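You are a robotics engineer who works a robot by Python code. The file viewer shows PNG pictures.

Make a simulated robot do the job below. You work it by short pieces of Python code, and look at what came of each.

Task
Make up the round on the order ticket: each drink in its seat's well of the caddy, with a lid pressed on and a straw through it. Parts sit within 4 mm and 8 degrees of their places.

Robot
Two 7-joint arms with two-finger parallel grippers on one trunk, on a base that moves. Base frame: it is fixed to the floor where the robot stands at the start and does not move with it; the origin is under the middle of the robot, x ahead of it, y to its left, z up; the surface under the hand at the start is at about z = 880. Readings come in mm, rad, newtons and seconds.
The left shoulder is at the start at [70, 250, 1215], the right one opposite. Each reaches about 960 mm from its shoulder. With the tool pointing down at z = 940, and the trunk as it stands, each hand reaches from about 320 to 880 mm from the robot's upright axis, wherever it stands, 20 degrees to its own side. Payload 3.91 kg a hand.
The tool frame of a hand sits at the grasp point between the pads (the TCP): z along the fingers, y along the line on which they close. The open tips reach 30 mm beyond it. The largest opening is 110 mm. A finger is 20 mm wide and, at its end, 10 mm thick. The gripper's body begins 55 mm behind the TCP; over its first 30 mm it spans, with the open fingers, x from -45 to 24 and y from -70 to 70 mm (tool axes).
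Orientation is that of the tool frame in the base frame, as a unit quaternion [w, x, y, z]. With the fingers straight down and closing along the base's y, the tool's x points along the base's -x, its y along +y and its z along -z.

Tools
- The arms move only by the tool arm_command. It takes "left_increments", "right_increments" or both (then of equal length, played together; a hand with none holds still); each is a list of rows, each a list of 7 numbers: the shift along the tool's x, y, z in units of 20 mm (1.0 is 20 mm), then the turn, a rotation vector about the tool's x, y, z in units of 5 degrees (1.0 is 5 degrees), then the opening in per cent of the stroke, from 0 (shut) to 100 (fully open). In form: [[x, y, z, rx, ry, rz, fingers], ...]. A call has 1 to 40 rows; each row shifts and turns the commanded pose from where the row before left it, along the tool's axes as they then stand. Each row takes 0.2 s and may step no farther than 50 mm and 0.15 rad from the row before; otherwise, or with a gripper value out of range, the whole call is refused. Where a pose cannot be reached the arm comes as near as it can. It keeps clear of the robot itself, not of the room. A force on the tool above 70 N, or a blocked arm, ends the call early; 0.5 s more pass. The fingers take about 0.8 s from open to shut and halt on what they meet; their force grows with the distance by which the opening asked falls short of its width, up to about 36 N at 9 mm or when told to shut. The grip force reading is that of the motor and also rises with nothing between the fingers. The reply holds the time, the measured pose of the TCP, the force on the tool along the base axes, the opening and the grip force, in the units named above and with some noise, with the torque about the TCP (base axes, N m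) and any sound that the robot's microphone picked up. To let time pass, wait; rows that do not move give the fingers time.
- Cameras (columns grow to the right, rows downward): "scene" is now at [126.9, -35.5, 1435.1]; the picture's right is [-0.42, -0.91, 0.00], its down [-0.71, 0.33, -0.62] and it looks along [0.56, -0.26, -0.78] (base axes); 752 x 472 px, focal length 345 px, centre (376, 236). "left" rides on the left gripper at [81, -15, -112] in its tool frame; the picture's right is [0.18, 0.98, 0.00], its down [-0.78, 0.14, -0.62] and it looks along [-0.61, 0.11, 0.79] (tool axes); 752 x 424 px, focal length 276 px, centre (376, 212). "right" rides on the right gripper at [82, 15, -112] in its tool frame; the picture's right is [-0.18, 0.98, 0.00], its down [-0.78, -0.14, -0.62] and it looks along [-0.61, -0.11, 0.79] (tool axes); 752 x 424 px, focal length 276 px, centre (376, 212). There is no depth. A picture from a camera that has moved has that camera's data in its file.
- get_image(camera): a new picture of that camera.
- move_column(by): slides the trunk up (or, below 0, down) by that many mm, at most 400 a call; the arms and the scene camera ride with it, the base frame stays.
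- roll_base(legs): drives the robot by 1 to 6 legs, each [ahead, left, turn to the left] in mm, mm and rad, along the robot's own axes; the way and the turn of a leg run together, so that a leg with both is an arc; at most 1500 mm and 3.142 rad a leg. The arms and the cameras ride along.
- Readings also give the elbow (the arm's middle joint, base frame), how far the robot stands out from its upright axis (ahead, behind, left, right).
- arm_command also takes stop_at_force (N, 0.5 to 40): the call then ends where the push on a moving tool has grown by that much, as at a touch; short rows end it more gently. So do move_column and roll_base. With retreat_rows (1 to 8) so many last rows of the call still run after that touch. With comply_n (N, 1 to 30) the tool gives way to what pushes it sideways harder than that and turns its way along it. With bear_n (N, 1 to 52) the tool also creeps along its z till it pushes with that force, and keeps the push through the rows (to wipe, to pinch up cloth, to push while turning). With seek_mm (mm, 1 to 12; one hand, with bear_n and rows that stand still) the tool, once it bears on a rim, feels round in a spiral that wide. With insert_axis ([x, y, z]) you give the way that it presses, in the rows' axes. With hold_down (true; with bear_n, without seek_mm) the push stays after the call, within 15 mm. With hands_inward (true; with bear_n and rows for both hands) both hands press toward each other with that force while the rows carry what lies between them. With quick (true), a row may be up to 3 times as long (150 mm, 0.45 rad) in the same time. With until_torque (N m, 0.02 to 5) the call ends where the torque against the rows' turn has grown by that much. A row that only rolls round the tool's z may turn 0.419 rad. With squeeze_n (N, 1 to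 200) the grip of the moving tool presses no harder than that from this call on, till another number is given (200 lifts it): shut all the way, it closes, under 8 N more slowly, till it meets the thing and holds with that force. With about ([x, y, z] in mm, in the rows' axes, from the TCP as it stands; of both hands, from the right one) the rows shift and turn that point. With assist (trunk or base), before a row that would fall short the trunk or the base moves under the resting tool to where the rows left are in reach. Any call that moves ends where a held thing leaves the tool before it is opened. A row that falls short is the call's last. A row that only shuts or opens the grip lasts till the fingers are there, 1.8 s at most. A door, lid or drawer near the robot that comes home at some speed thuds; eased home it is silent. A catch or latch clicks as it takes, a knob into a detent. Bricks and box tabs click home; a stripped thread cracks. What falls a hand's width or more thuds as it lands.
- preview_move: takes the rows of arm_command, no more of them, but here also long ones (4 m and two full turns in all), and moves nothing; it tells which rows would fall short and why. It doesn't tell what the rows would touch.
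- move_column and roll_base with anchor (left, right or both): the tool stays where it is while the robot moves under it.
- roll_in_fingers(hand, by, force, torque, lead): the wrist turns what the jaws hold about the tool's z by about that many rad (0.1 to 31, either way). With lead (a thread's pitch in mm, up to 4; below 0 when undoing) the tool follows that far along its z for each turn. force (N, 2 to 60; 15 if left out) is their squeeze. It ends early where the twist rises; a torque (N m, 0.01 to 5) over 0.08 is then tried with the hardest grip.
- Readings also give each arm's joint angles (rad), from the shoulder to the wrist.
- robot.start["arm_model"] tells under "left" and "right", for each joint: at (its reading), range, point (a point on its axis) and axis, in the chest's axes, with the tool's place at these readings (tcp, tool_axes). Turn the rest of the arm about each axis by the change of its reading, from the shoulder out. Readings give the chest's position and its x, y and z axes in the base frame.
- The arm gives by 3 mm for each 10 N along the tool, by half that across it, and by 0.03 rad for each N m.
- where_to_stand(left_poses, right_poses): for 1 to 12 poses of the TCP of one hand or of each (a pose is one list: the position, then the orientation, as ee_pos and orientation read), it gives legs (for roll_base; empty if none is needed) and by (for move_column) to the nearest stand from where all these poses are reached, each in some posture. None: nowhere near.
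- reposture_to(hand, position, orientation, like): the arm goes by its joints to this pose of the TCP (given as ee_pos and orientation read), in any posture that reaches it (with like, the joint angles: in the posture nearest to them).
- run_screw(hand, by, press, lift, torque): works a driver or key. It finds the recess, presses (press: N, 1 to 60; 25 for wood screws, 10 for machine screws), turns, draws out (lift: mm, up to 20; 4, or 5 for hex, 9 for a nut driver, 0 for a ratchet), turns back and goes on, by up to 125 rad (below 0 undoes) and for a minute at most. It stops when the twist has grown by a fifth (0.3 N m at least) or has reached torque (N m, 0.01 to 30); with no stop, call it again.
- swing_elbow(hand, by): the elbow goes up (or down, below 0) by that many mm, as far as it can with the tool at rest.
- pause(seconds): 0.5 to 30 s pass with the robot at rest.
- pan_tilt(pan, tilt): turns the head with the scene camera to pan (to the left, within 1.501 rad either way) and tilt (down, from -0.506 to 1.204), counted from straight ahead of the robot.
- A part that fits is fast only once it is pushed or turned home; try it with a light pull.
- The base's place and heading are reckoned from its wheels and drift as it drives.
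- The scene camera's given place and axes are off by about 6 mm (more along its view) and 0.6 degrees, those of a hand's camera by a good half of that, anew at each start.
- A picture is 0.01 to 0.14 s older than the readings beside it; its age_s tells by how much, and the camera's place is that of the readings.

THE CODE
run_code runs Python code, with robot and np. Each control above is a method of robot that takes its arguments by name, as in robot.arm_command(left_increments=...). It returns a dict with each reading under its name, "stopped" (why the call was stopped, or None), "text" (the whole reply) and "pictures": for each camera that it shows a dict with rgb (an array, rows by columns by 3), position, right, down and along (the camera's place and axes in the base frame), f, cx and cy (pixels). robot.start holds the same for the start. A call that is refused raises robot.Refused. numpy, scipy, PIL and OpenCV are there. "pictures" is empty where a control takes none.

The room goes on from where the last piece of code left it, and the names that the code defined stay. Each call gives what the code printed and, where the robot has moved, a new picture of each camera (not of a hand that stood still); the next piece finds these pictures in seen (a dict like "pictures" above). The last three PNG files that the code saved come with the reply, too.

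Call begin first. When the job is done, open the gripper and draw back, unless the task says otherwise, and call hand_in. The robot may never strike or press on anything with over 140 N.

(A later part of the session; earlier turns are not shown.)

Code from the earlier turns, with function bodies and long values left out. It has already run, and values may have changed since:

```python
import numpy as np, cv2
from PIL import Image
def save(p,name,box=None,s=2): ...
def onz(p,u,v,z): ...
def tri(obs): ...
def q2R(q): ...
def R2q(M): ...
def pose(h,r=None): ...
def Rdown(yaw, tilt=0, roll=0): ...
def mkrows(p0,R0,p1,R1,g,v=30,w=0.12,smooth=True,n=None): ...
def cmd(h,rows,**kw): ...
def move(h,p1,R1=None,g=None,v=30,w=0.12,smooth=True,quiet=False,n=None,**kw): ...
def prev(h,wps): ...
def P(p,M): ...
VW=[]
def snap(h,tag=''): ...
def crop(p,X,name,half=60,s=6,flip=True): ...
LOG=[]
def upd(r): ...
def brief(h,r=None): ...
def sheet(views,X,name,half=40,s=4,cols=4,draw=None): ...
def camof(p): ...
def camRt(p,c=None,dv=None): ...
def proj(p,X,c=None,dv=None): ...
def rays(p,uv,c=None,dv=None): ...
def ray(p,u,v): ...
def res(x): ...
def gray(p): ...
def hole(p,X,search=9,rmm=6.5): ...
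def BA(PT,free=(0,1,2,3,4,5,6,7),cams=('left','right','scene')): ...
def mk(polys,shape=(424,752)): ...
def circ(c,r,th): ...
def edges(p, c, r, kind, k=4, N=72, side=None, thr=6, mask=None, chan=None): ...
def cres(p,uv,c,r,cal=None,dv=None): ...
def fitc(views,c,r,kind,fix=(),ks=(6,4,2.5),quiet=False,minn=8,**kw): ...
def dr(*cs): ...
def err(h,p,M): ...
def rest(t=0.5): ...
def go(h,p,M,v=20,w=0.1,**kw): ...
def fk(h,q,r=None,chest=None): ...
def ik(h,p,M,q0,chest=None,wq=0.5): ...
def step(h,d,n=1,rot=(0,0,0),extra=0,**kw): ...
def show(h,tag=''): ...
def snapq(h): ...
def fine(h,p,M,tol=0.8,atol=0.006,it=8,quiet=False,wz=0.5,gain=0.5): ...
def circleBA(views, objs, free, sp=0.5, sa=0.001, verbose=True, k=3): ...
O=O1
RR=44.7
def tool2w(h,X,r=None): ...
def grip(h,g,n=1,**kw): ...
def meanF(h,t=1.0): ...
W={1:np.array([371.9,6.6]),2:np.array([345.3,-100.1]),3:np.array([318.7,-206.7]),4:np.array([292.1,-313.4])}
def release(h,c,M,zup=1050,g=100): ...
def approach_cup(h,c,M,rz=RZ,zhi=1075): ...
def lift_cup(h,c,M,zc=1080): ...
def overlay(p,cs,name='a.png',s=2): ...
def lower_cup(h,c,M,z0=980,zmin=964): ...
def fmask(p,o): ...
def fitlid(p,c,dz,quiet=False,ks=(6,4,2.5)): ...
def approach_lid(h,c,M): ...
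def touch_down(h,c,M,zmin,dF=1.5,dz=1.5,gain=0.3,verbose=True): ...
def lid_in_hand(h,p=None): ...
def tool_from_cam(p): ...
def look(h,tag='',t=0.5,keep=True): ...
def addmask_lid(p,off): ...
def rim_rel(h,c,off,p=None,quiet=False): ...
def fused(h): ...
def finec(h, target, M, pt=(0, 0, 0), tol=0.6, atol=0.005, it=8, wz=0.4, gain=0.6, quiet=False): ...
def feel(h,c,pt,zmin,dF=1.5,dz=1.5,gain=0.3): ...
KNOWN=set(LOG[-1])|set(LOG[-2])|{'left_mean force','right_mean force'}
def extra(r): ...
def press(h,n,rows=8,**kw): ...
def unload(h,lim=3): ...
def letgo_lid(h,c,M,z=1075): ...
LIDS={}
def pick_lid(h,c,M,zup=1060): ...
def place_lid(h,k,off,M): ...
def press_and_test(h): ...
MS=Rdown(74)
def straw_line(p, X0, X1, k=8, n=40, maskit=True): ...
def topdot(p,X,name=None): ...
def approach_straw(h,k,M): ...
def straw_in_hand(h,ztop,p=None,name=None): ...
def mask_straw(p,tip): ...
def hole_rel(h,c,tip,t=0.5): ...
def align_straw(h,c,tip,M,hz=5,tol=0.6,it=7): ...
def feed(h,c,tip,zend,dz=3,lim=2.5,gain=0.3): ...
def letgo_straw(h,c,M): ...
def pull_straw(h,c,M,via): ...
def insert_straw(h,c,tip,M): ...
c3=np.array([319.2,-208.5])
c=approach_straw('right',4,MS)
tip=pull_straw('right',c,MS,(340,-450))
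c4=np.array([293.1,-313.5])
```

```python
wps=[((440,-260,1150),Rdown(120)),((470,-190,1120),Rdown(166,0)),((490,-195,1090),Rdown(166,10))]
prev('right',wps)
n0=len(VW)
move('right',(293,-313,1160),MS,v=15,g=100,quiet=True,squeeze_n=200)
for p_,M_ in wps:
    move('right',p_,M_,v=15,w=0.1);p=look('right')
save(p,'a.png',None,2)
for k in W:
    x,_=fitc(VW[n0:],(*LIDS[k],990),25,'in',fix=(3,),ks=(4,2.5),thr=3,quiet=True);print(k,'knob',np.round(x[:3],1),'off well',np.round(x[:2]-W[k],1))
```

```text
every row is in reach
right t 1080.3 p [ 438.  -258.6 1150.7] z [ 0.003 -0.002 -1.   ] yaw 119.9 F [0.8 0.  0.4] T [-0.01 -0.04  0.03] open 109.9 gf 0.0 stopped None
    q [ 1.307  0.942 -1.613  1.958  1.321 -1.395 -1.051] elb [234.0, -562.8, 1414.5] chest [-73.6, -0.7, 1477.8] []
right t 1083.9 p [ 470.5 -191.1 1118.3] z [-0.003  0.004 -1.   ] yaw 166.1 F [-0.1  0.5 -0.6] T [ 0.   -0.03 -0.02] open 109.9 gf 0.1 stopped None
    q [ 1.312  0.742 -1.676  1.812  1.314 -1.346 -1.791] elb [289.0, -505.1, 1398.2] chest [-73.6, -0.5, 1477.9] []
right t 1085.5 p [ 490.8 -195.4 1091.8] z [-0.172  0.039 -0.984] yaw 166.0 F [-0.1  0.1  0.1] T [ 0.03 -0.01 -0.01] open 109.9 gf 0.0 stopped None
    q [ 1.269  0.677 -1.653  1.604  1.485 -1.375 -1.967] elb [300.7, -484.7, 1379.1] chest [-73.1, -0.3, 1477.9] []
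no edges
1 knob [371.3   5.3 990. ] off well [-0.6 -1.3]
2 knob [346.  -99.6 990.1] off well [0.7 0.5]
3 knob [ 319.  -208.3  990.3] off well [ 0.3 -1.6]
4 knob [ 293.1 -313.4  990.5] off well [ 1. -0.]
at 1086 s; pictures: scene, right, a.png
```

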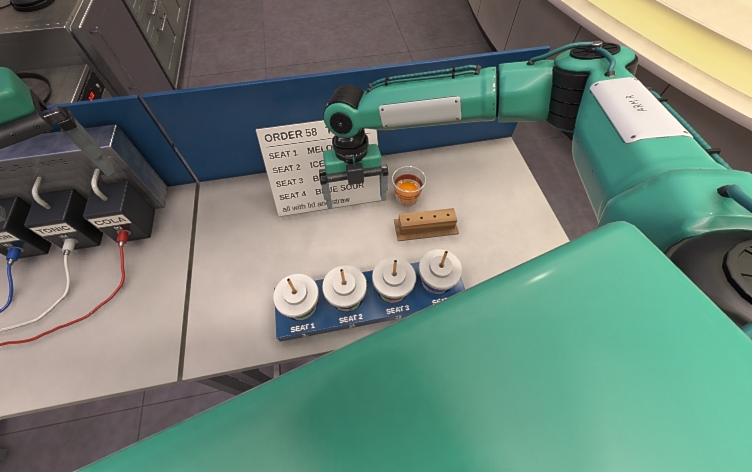

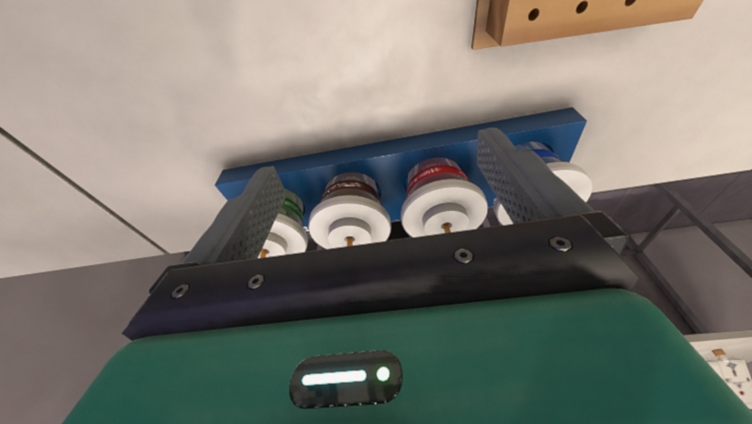

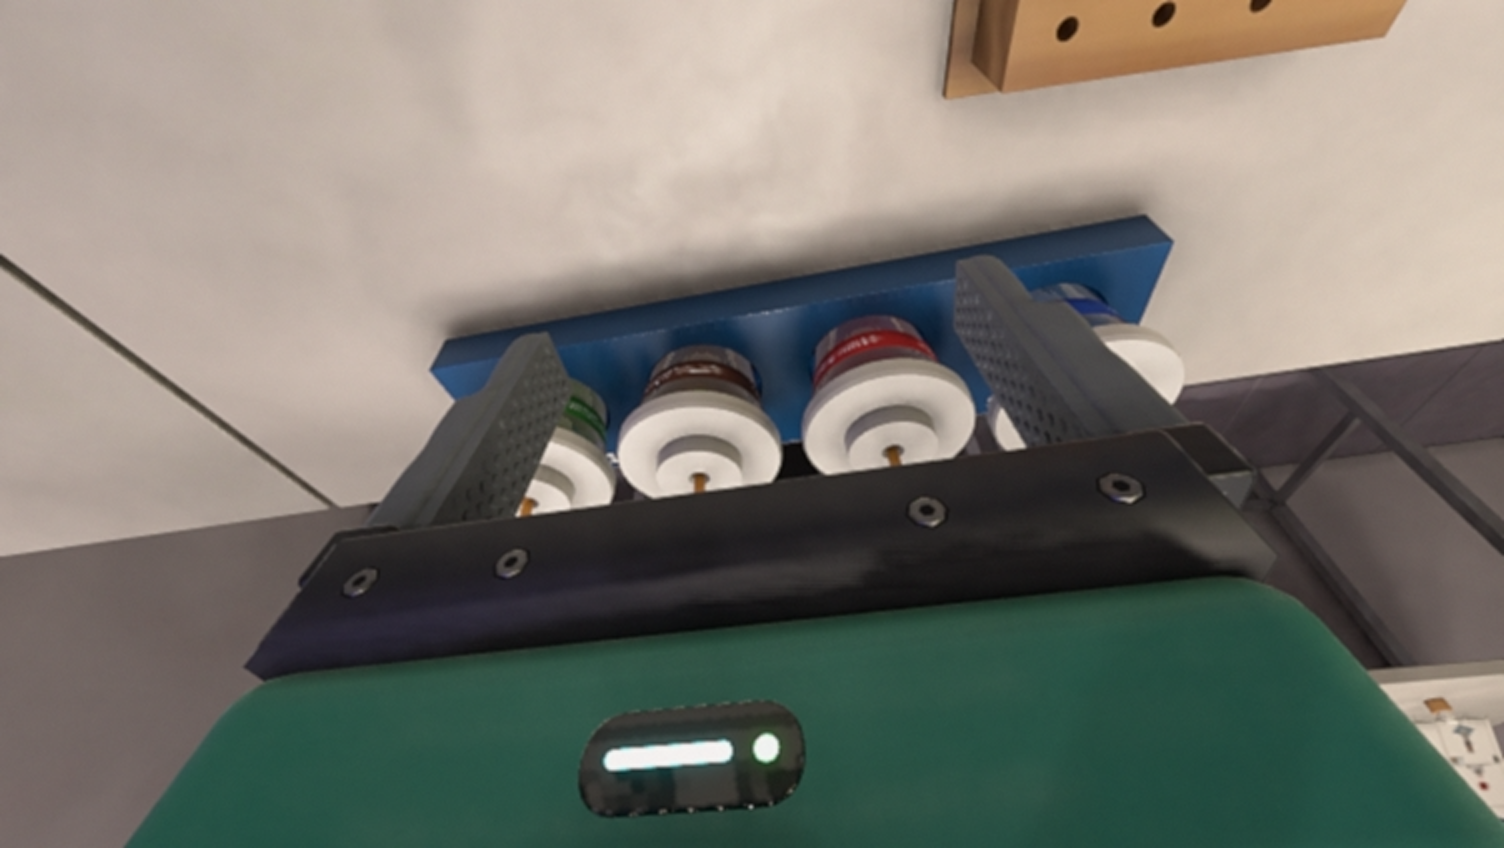

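```python
n0=len(VW)
move('right',(450,-190,1170),Rdown(166,-10),v=15,w=0.08,quiet=True)
move('right',(400,-90,1190),Rdown(166,-12),v=15,w=0.08);p=look('right')
for k in W:
    x,E=fitc([p],(*LIDS[k],990),25,'in',fix=(2,3),ks=(4,2.5),thr=3,quiet=True);print(k,len(E),'off well',np.round(x[:2]-W[k],1))
Image.fromarray(np.ascontiguousarray(p['rgb'][:280][::-1,::-1])).resize((1504,560),Image.BICUBIC).save('a.png')
move('right',(400,-500,1280),Rdown(76),v=25,w=0.12);p=look('right')
fitc([p],O['orange'][:3],RR,'ridge',fix=(2,3),ks=(6,3,2.5));print(O['orange'])
ps=snapq('scene');save(ps,'b.png',(180,90,580,370),4)
print({k for l in LOG for k in l}-KNOWN)
```

```text
right t 1091.2 p [ 401.3  -91.8 1191.2] z [ 0.204 -0.053 -0.978] yaw 166.0 F [-0.7  0.8 -0.8] T [ 0.02 -0.02 -0.03] open 109.9 gf 0.0 stopped None
    q [ 1.389  0.574 -1.669  2.108  1.127 -1.534 -1.328] elb [334.2, -450.1, 1416.3] chest [-73.3, 0.4, 1479.9] []
1 1 off well [ 0.2 -1.6]
2 1 off well [1.3 0.7]
no edges
3 0 off well [ 1.  -1.6]
4 1 off well [1.6 0.3]
right t 1098.0 p [ 400.  -500.  1278.2] z [ 0.001 -0.002 -1.   ] yaw 76.0 F [ 0.6  0.5 -0.4] T [-0.04  0.    0.05] open 109.9 gf 0.1 stopped None
    q [ 1.415  1.457 -1.429  1.92   1.545 -1.564 -0.866] elb [55.0, -646.4, 1472.1] chest [-74.0, -1.3, 1480.5] []
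[ 565.4 -377.8  965.9   44.7] n 70 views 1 med res 0.05
[ 565.665 -376.043  965.908   44.718]
{"left joints allow a turn about the tool's z of"}
at 1098 s; pictures: scene, right, a.png, b.png
```

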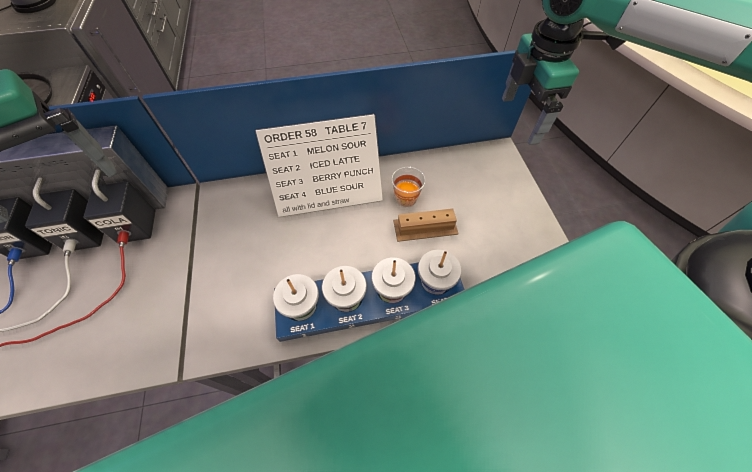

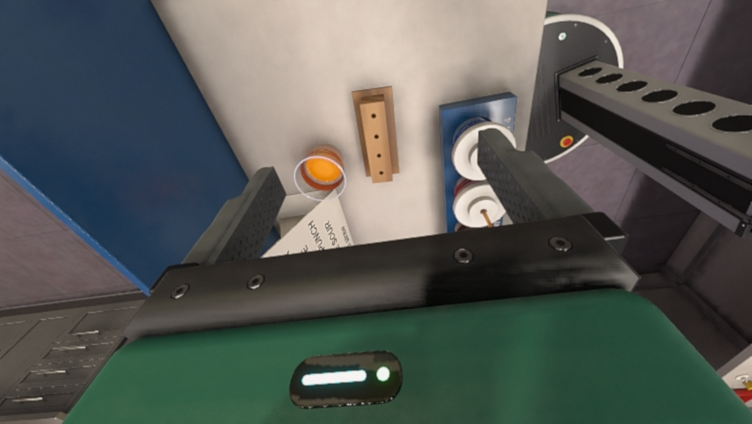

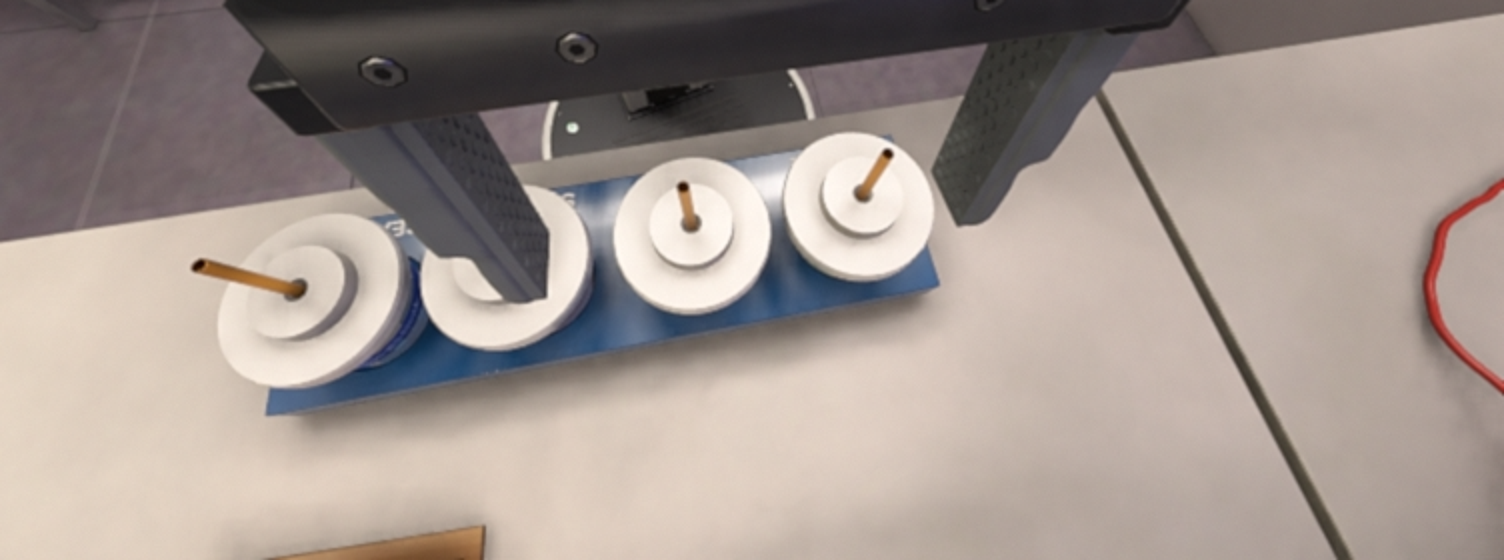

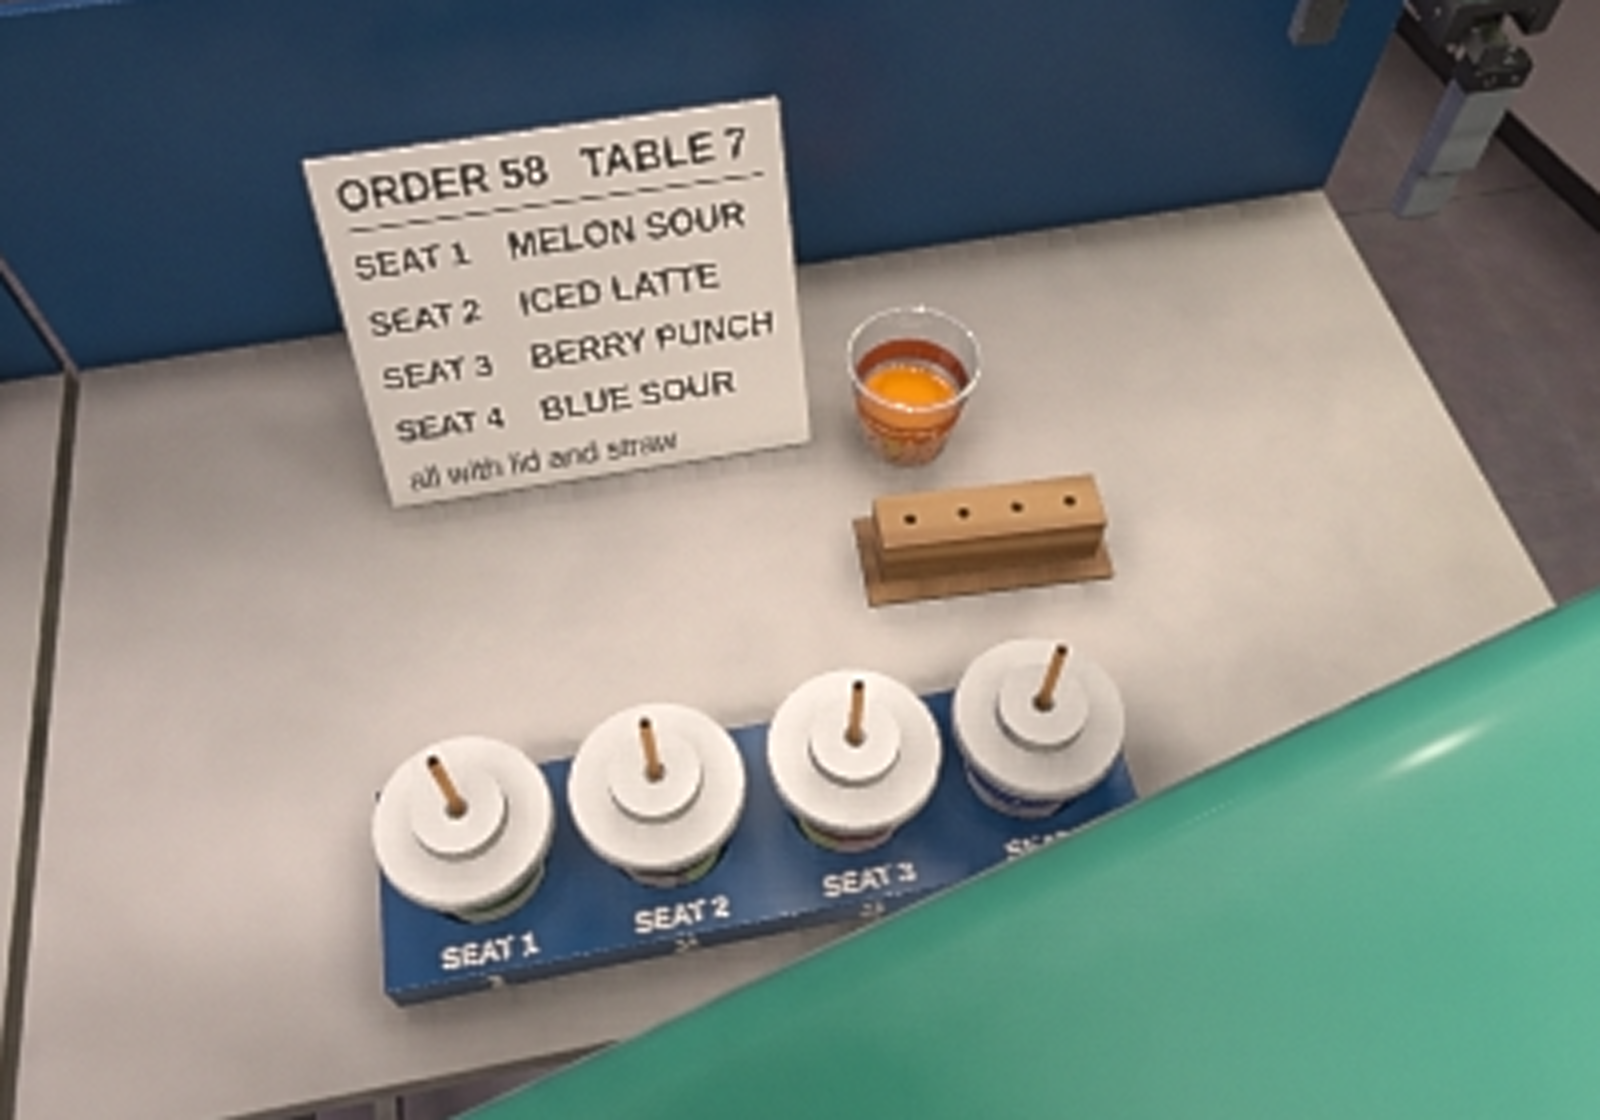

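Request:
hand_in()

```text
Handed in.
```

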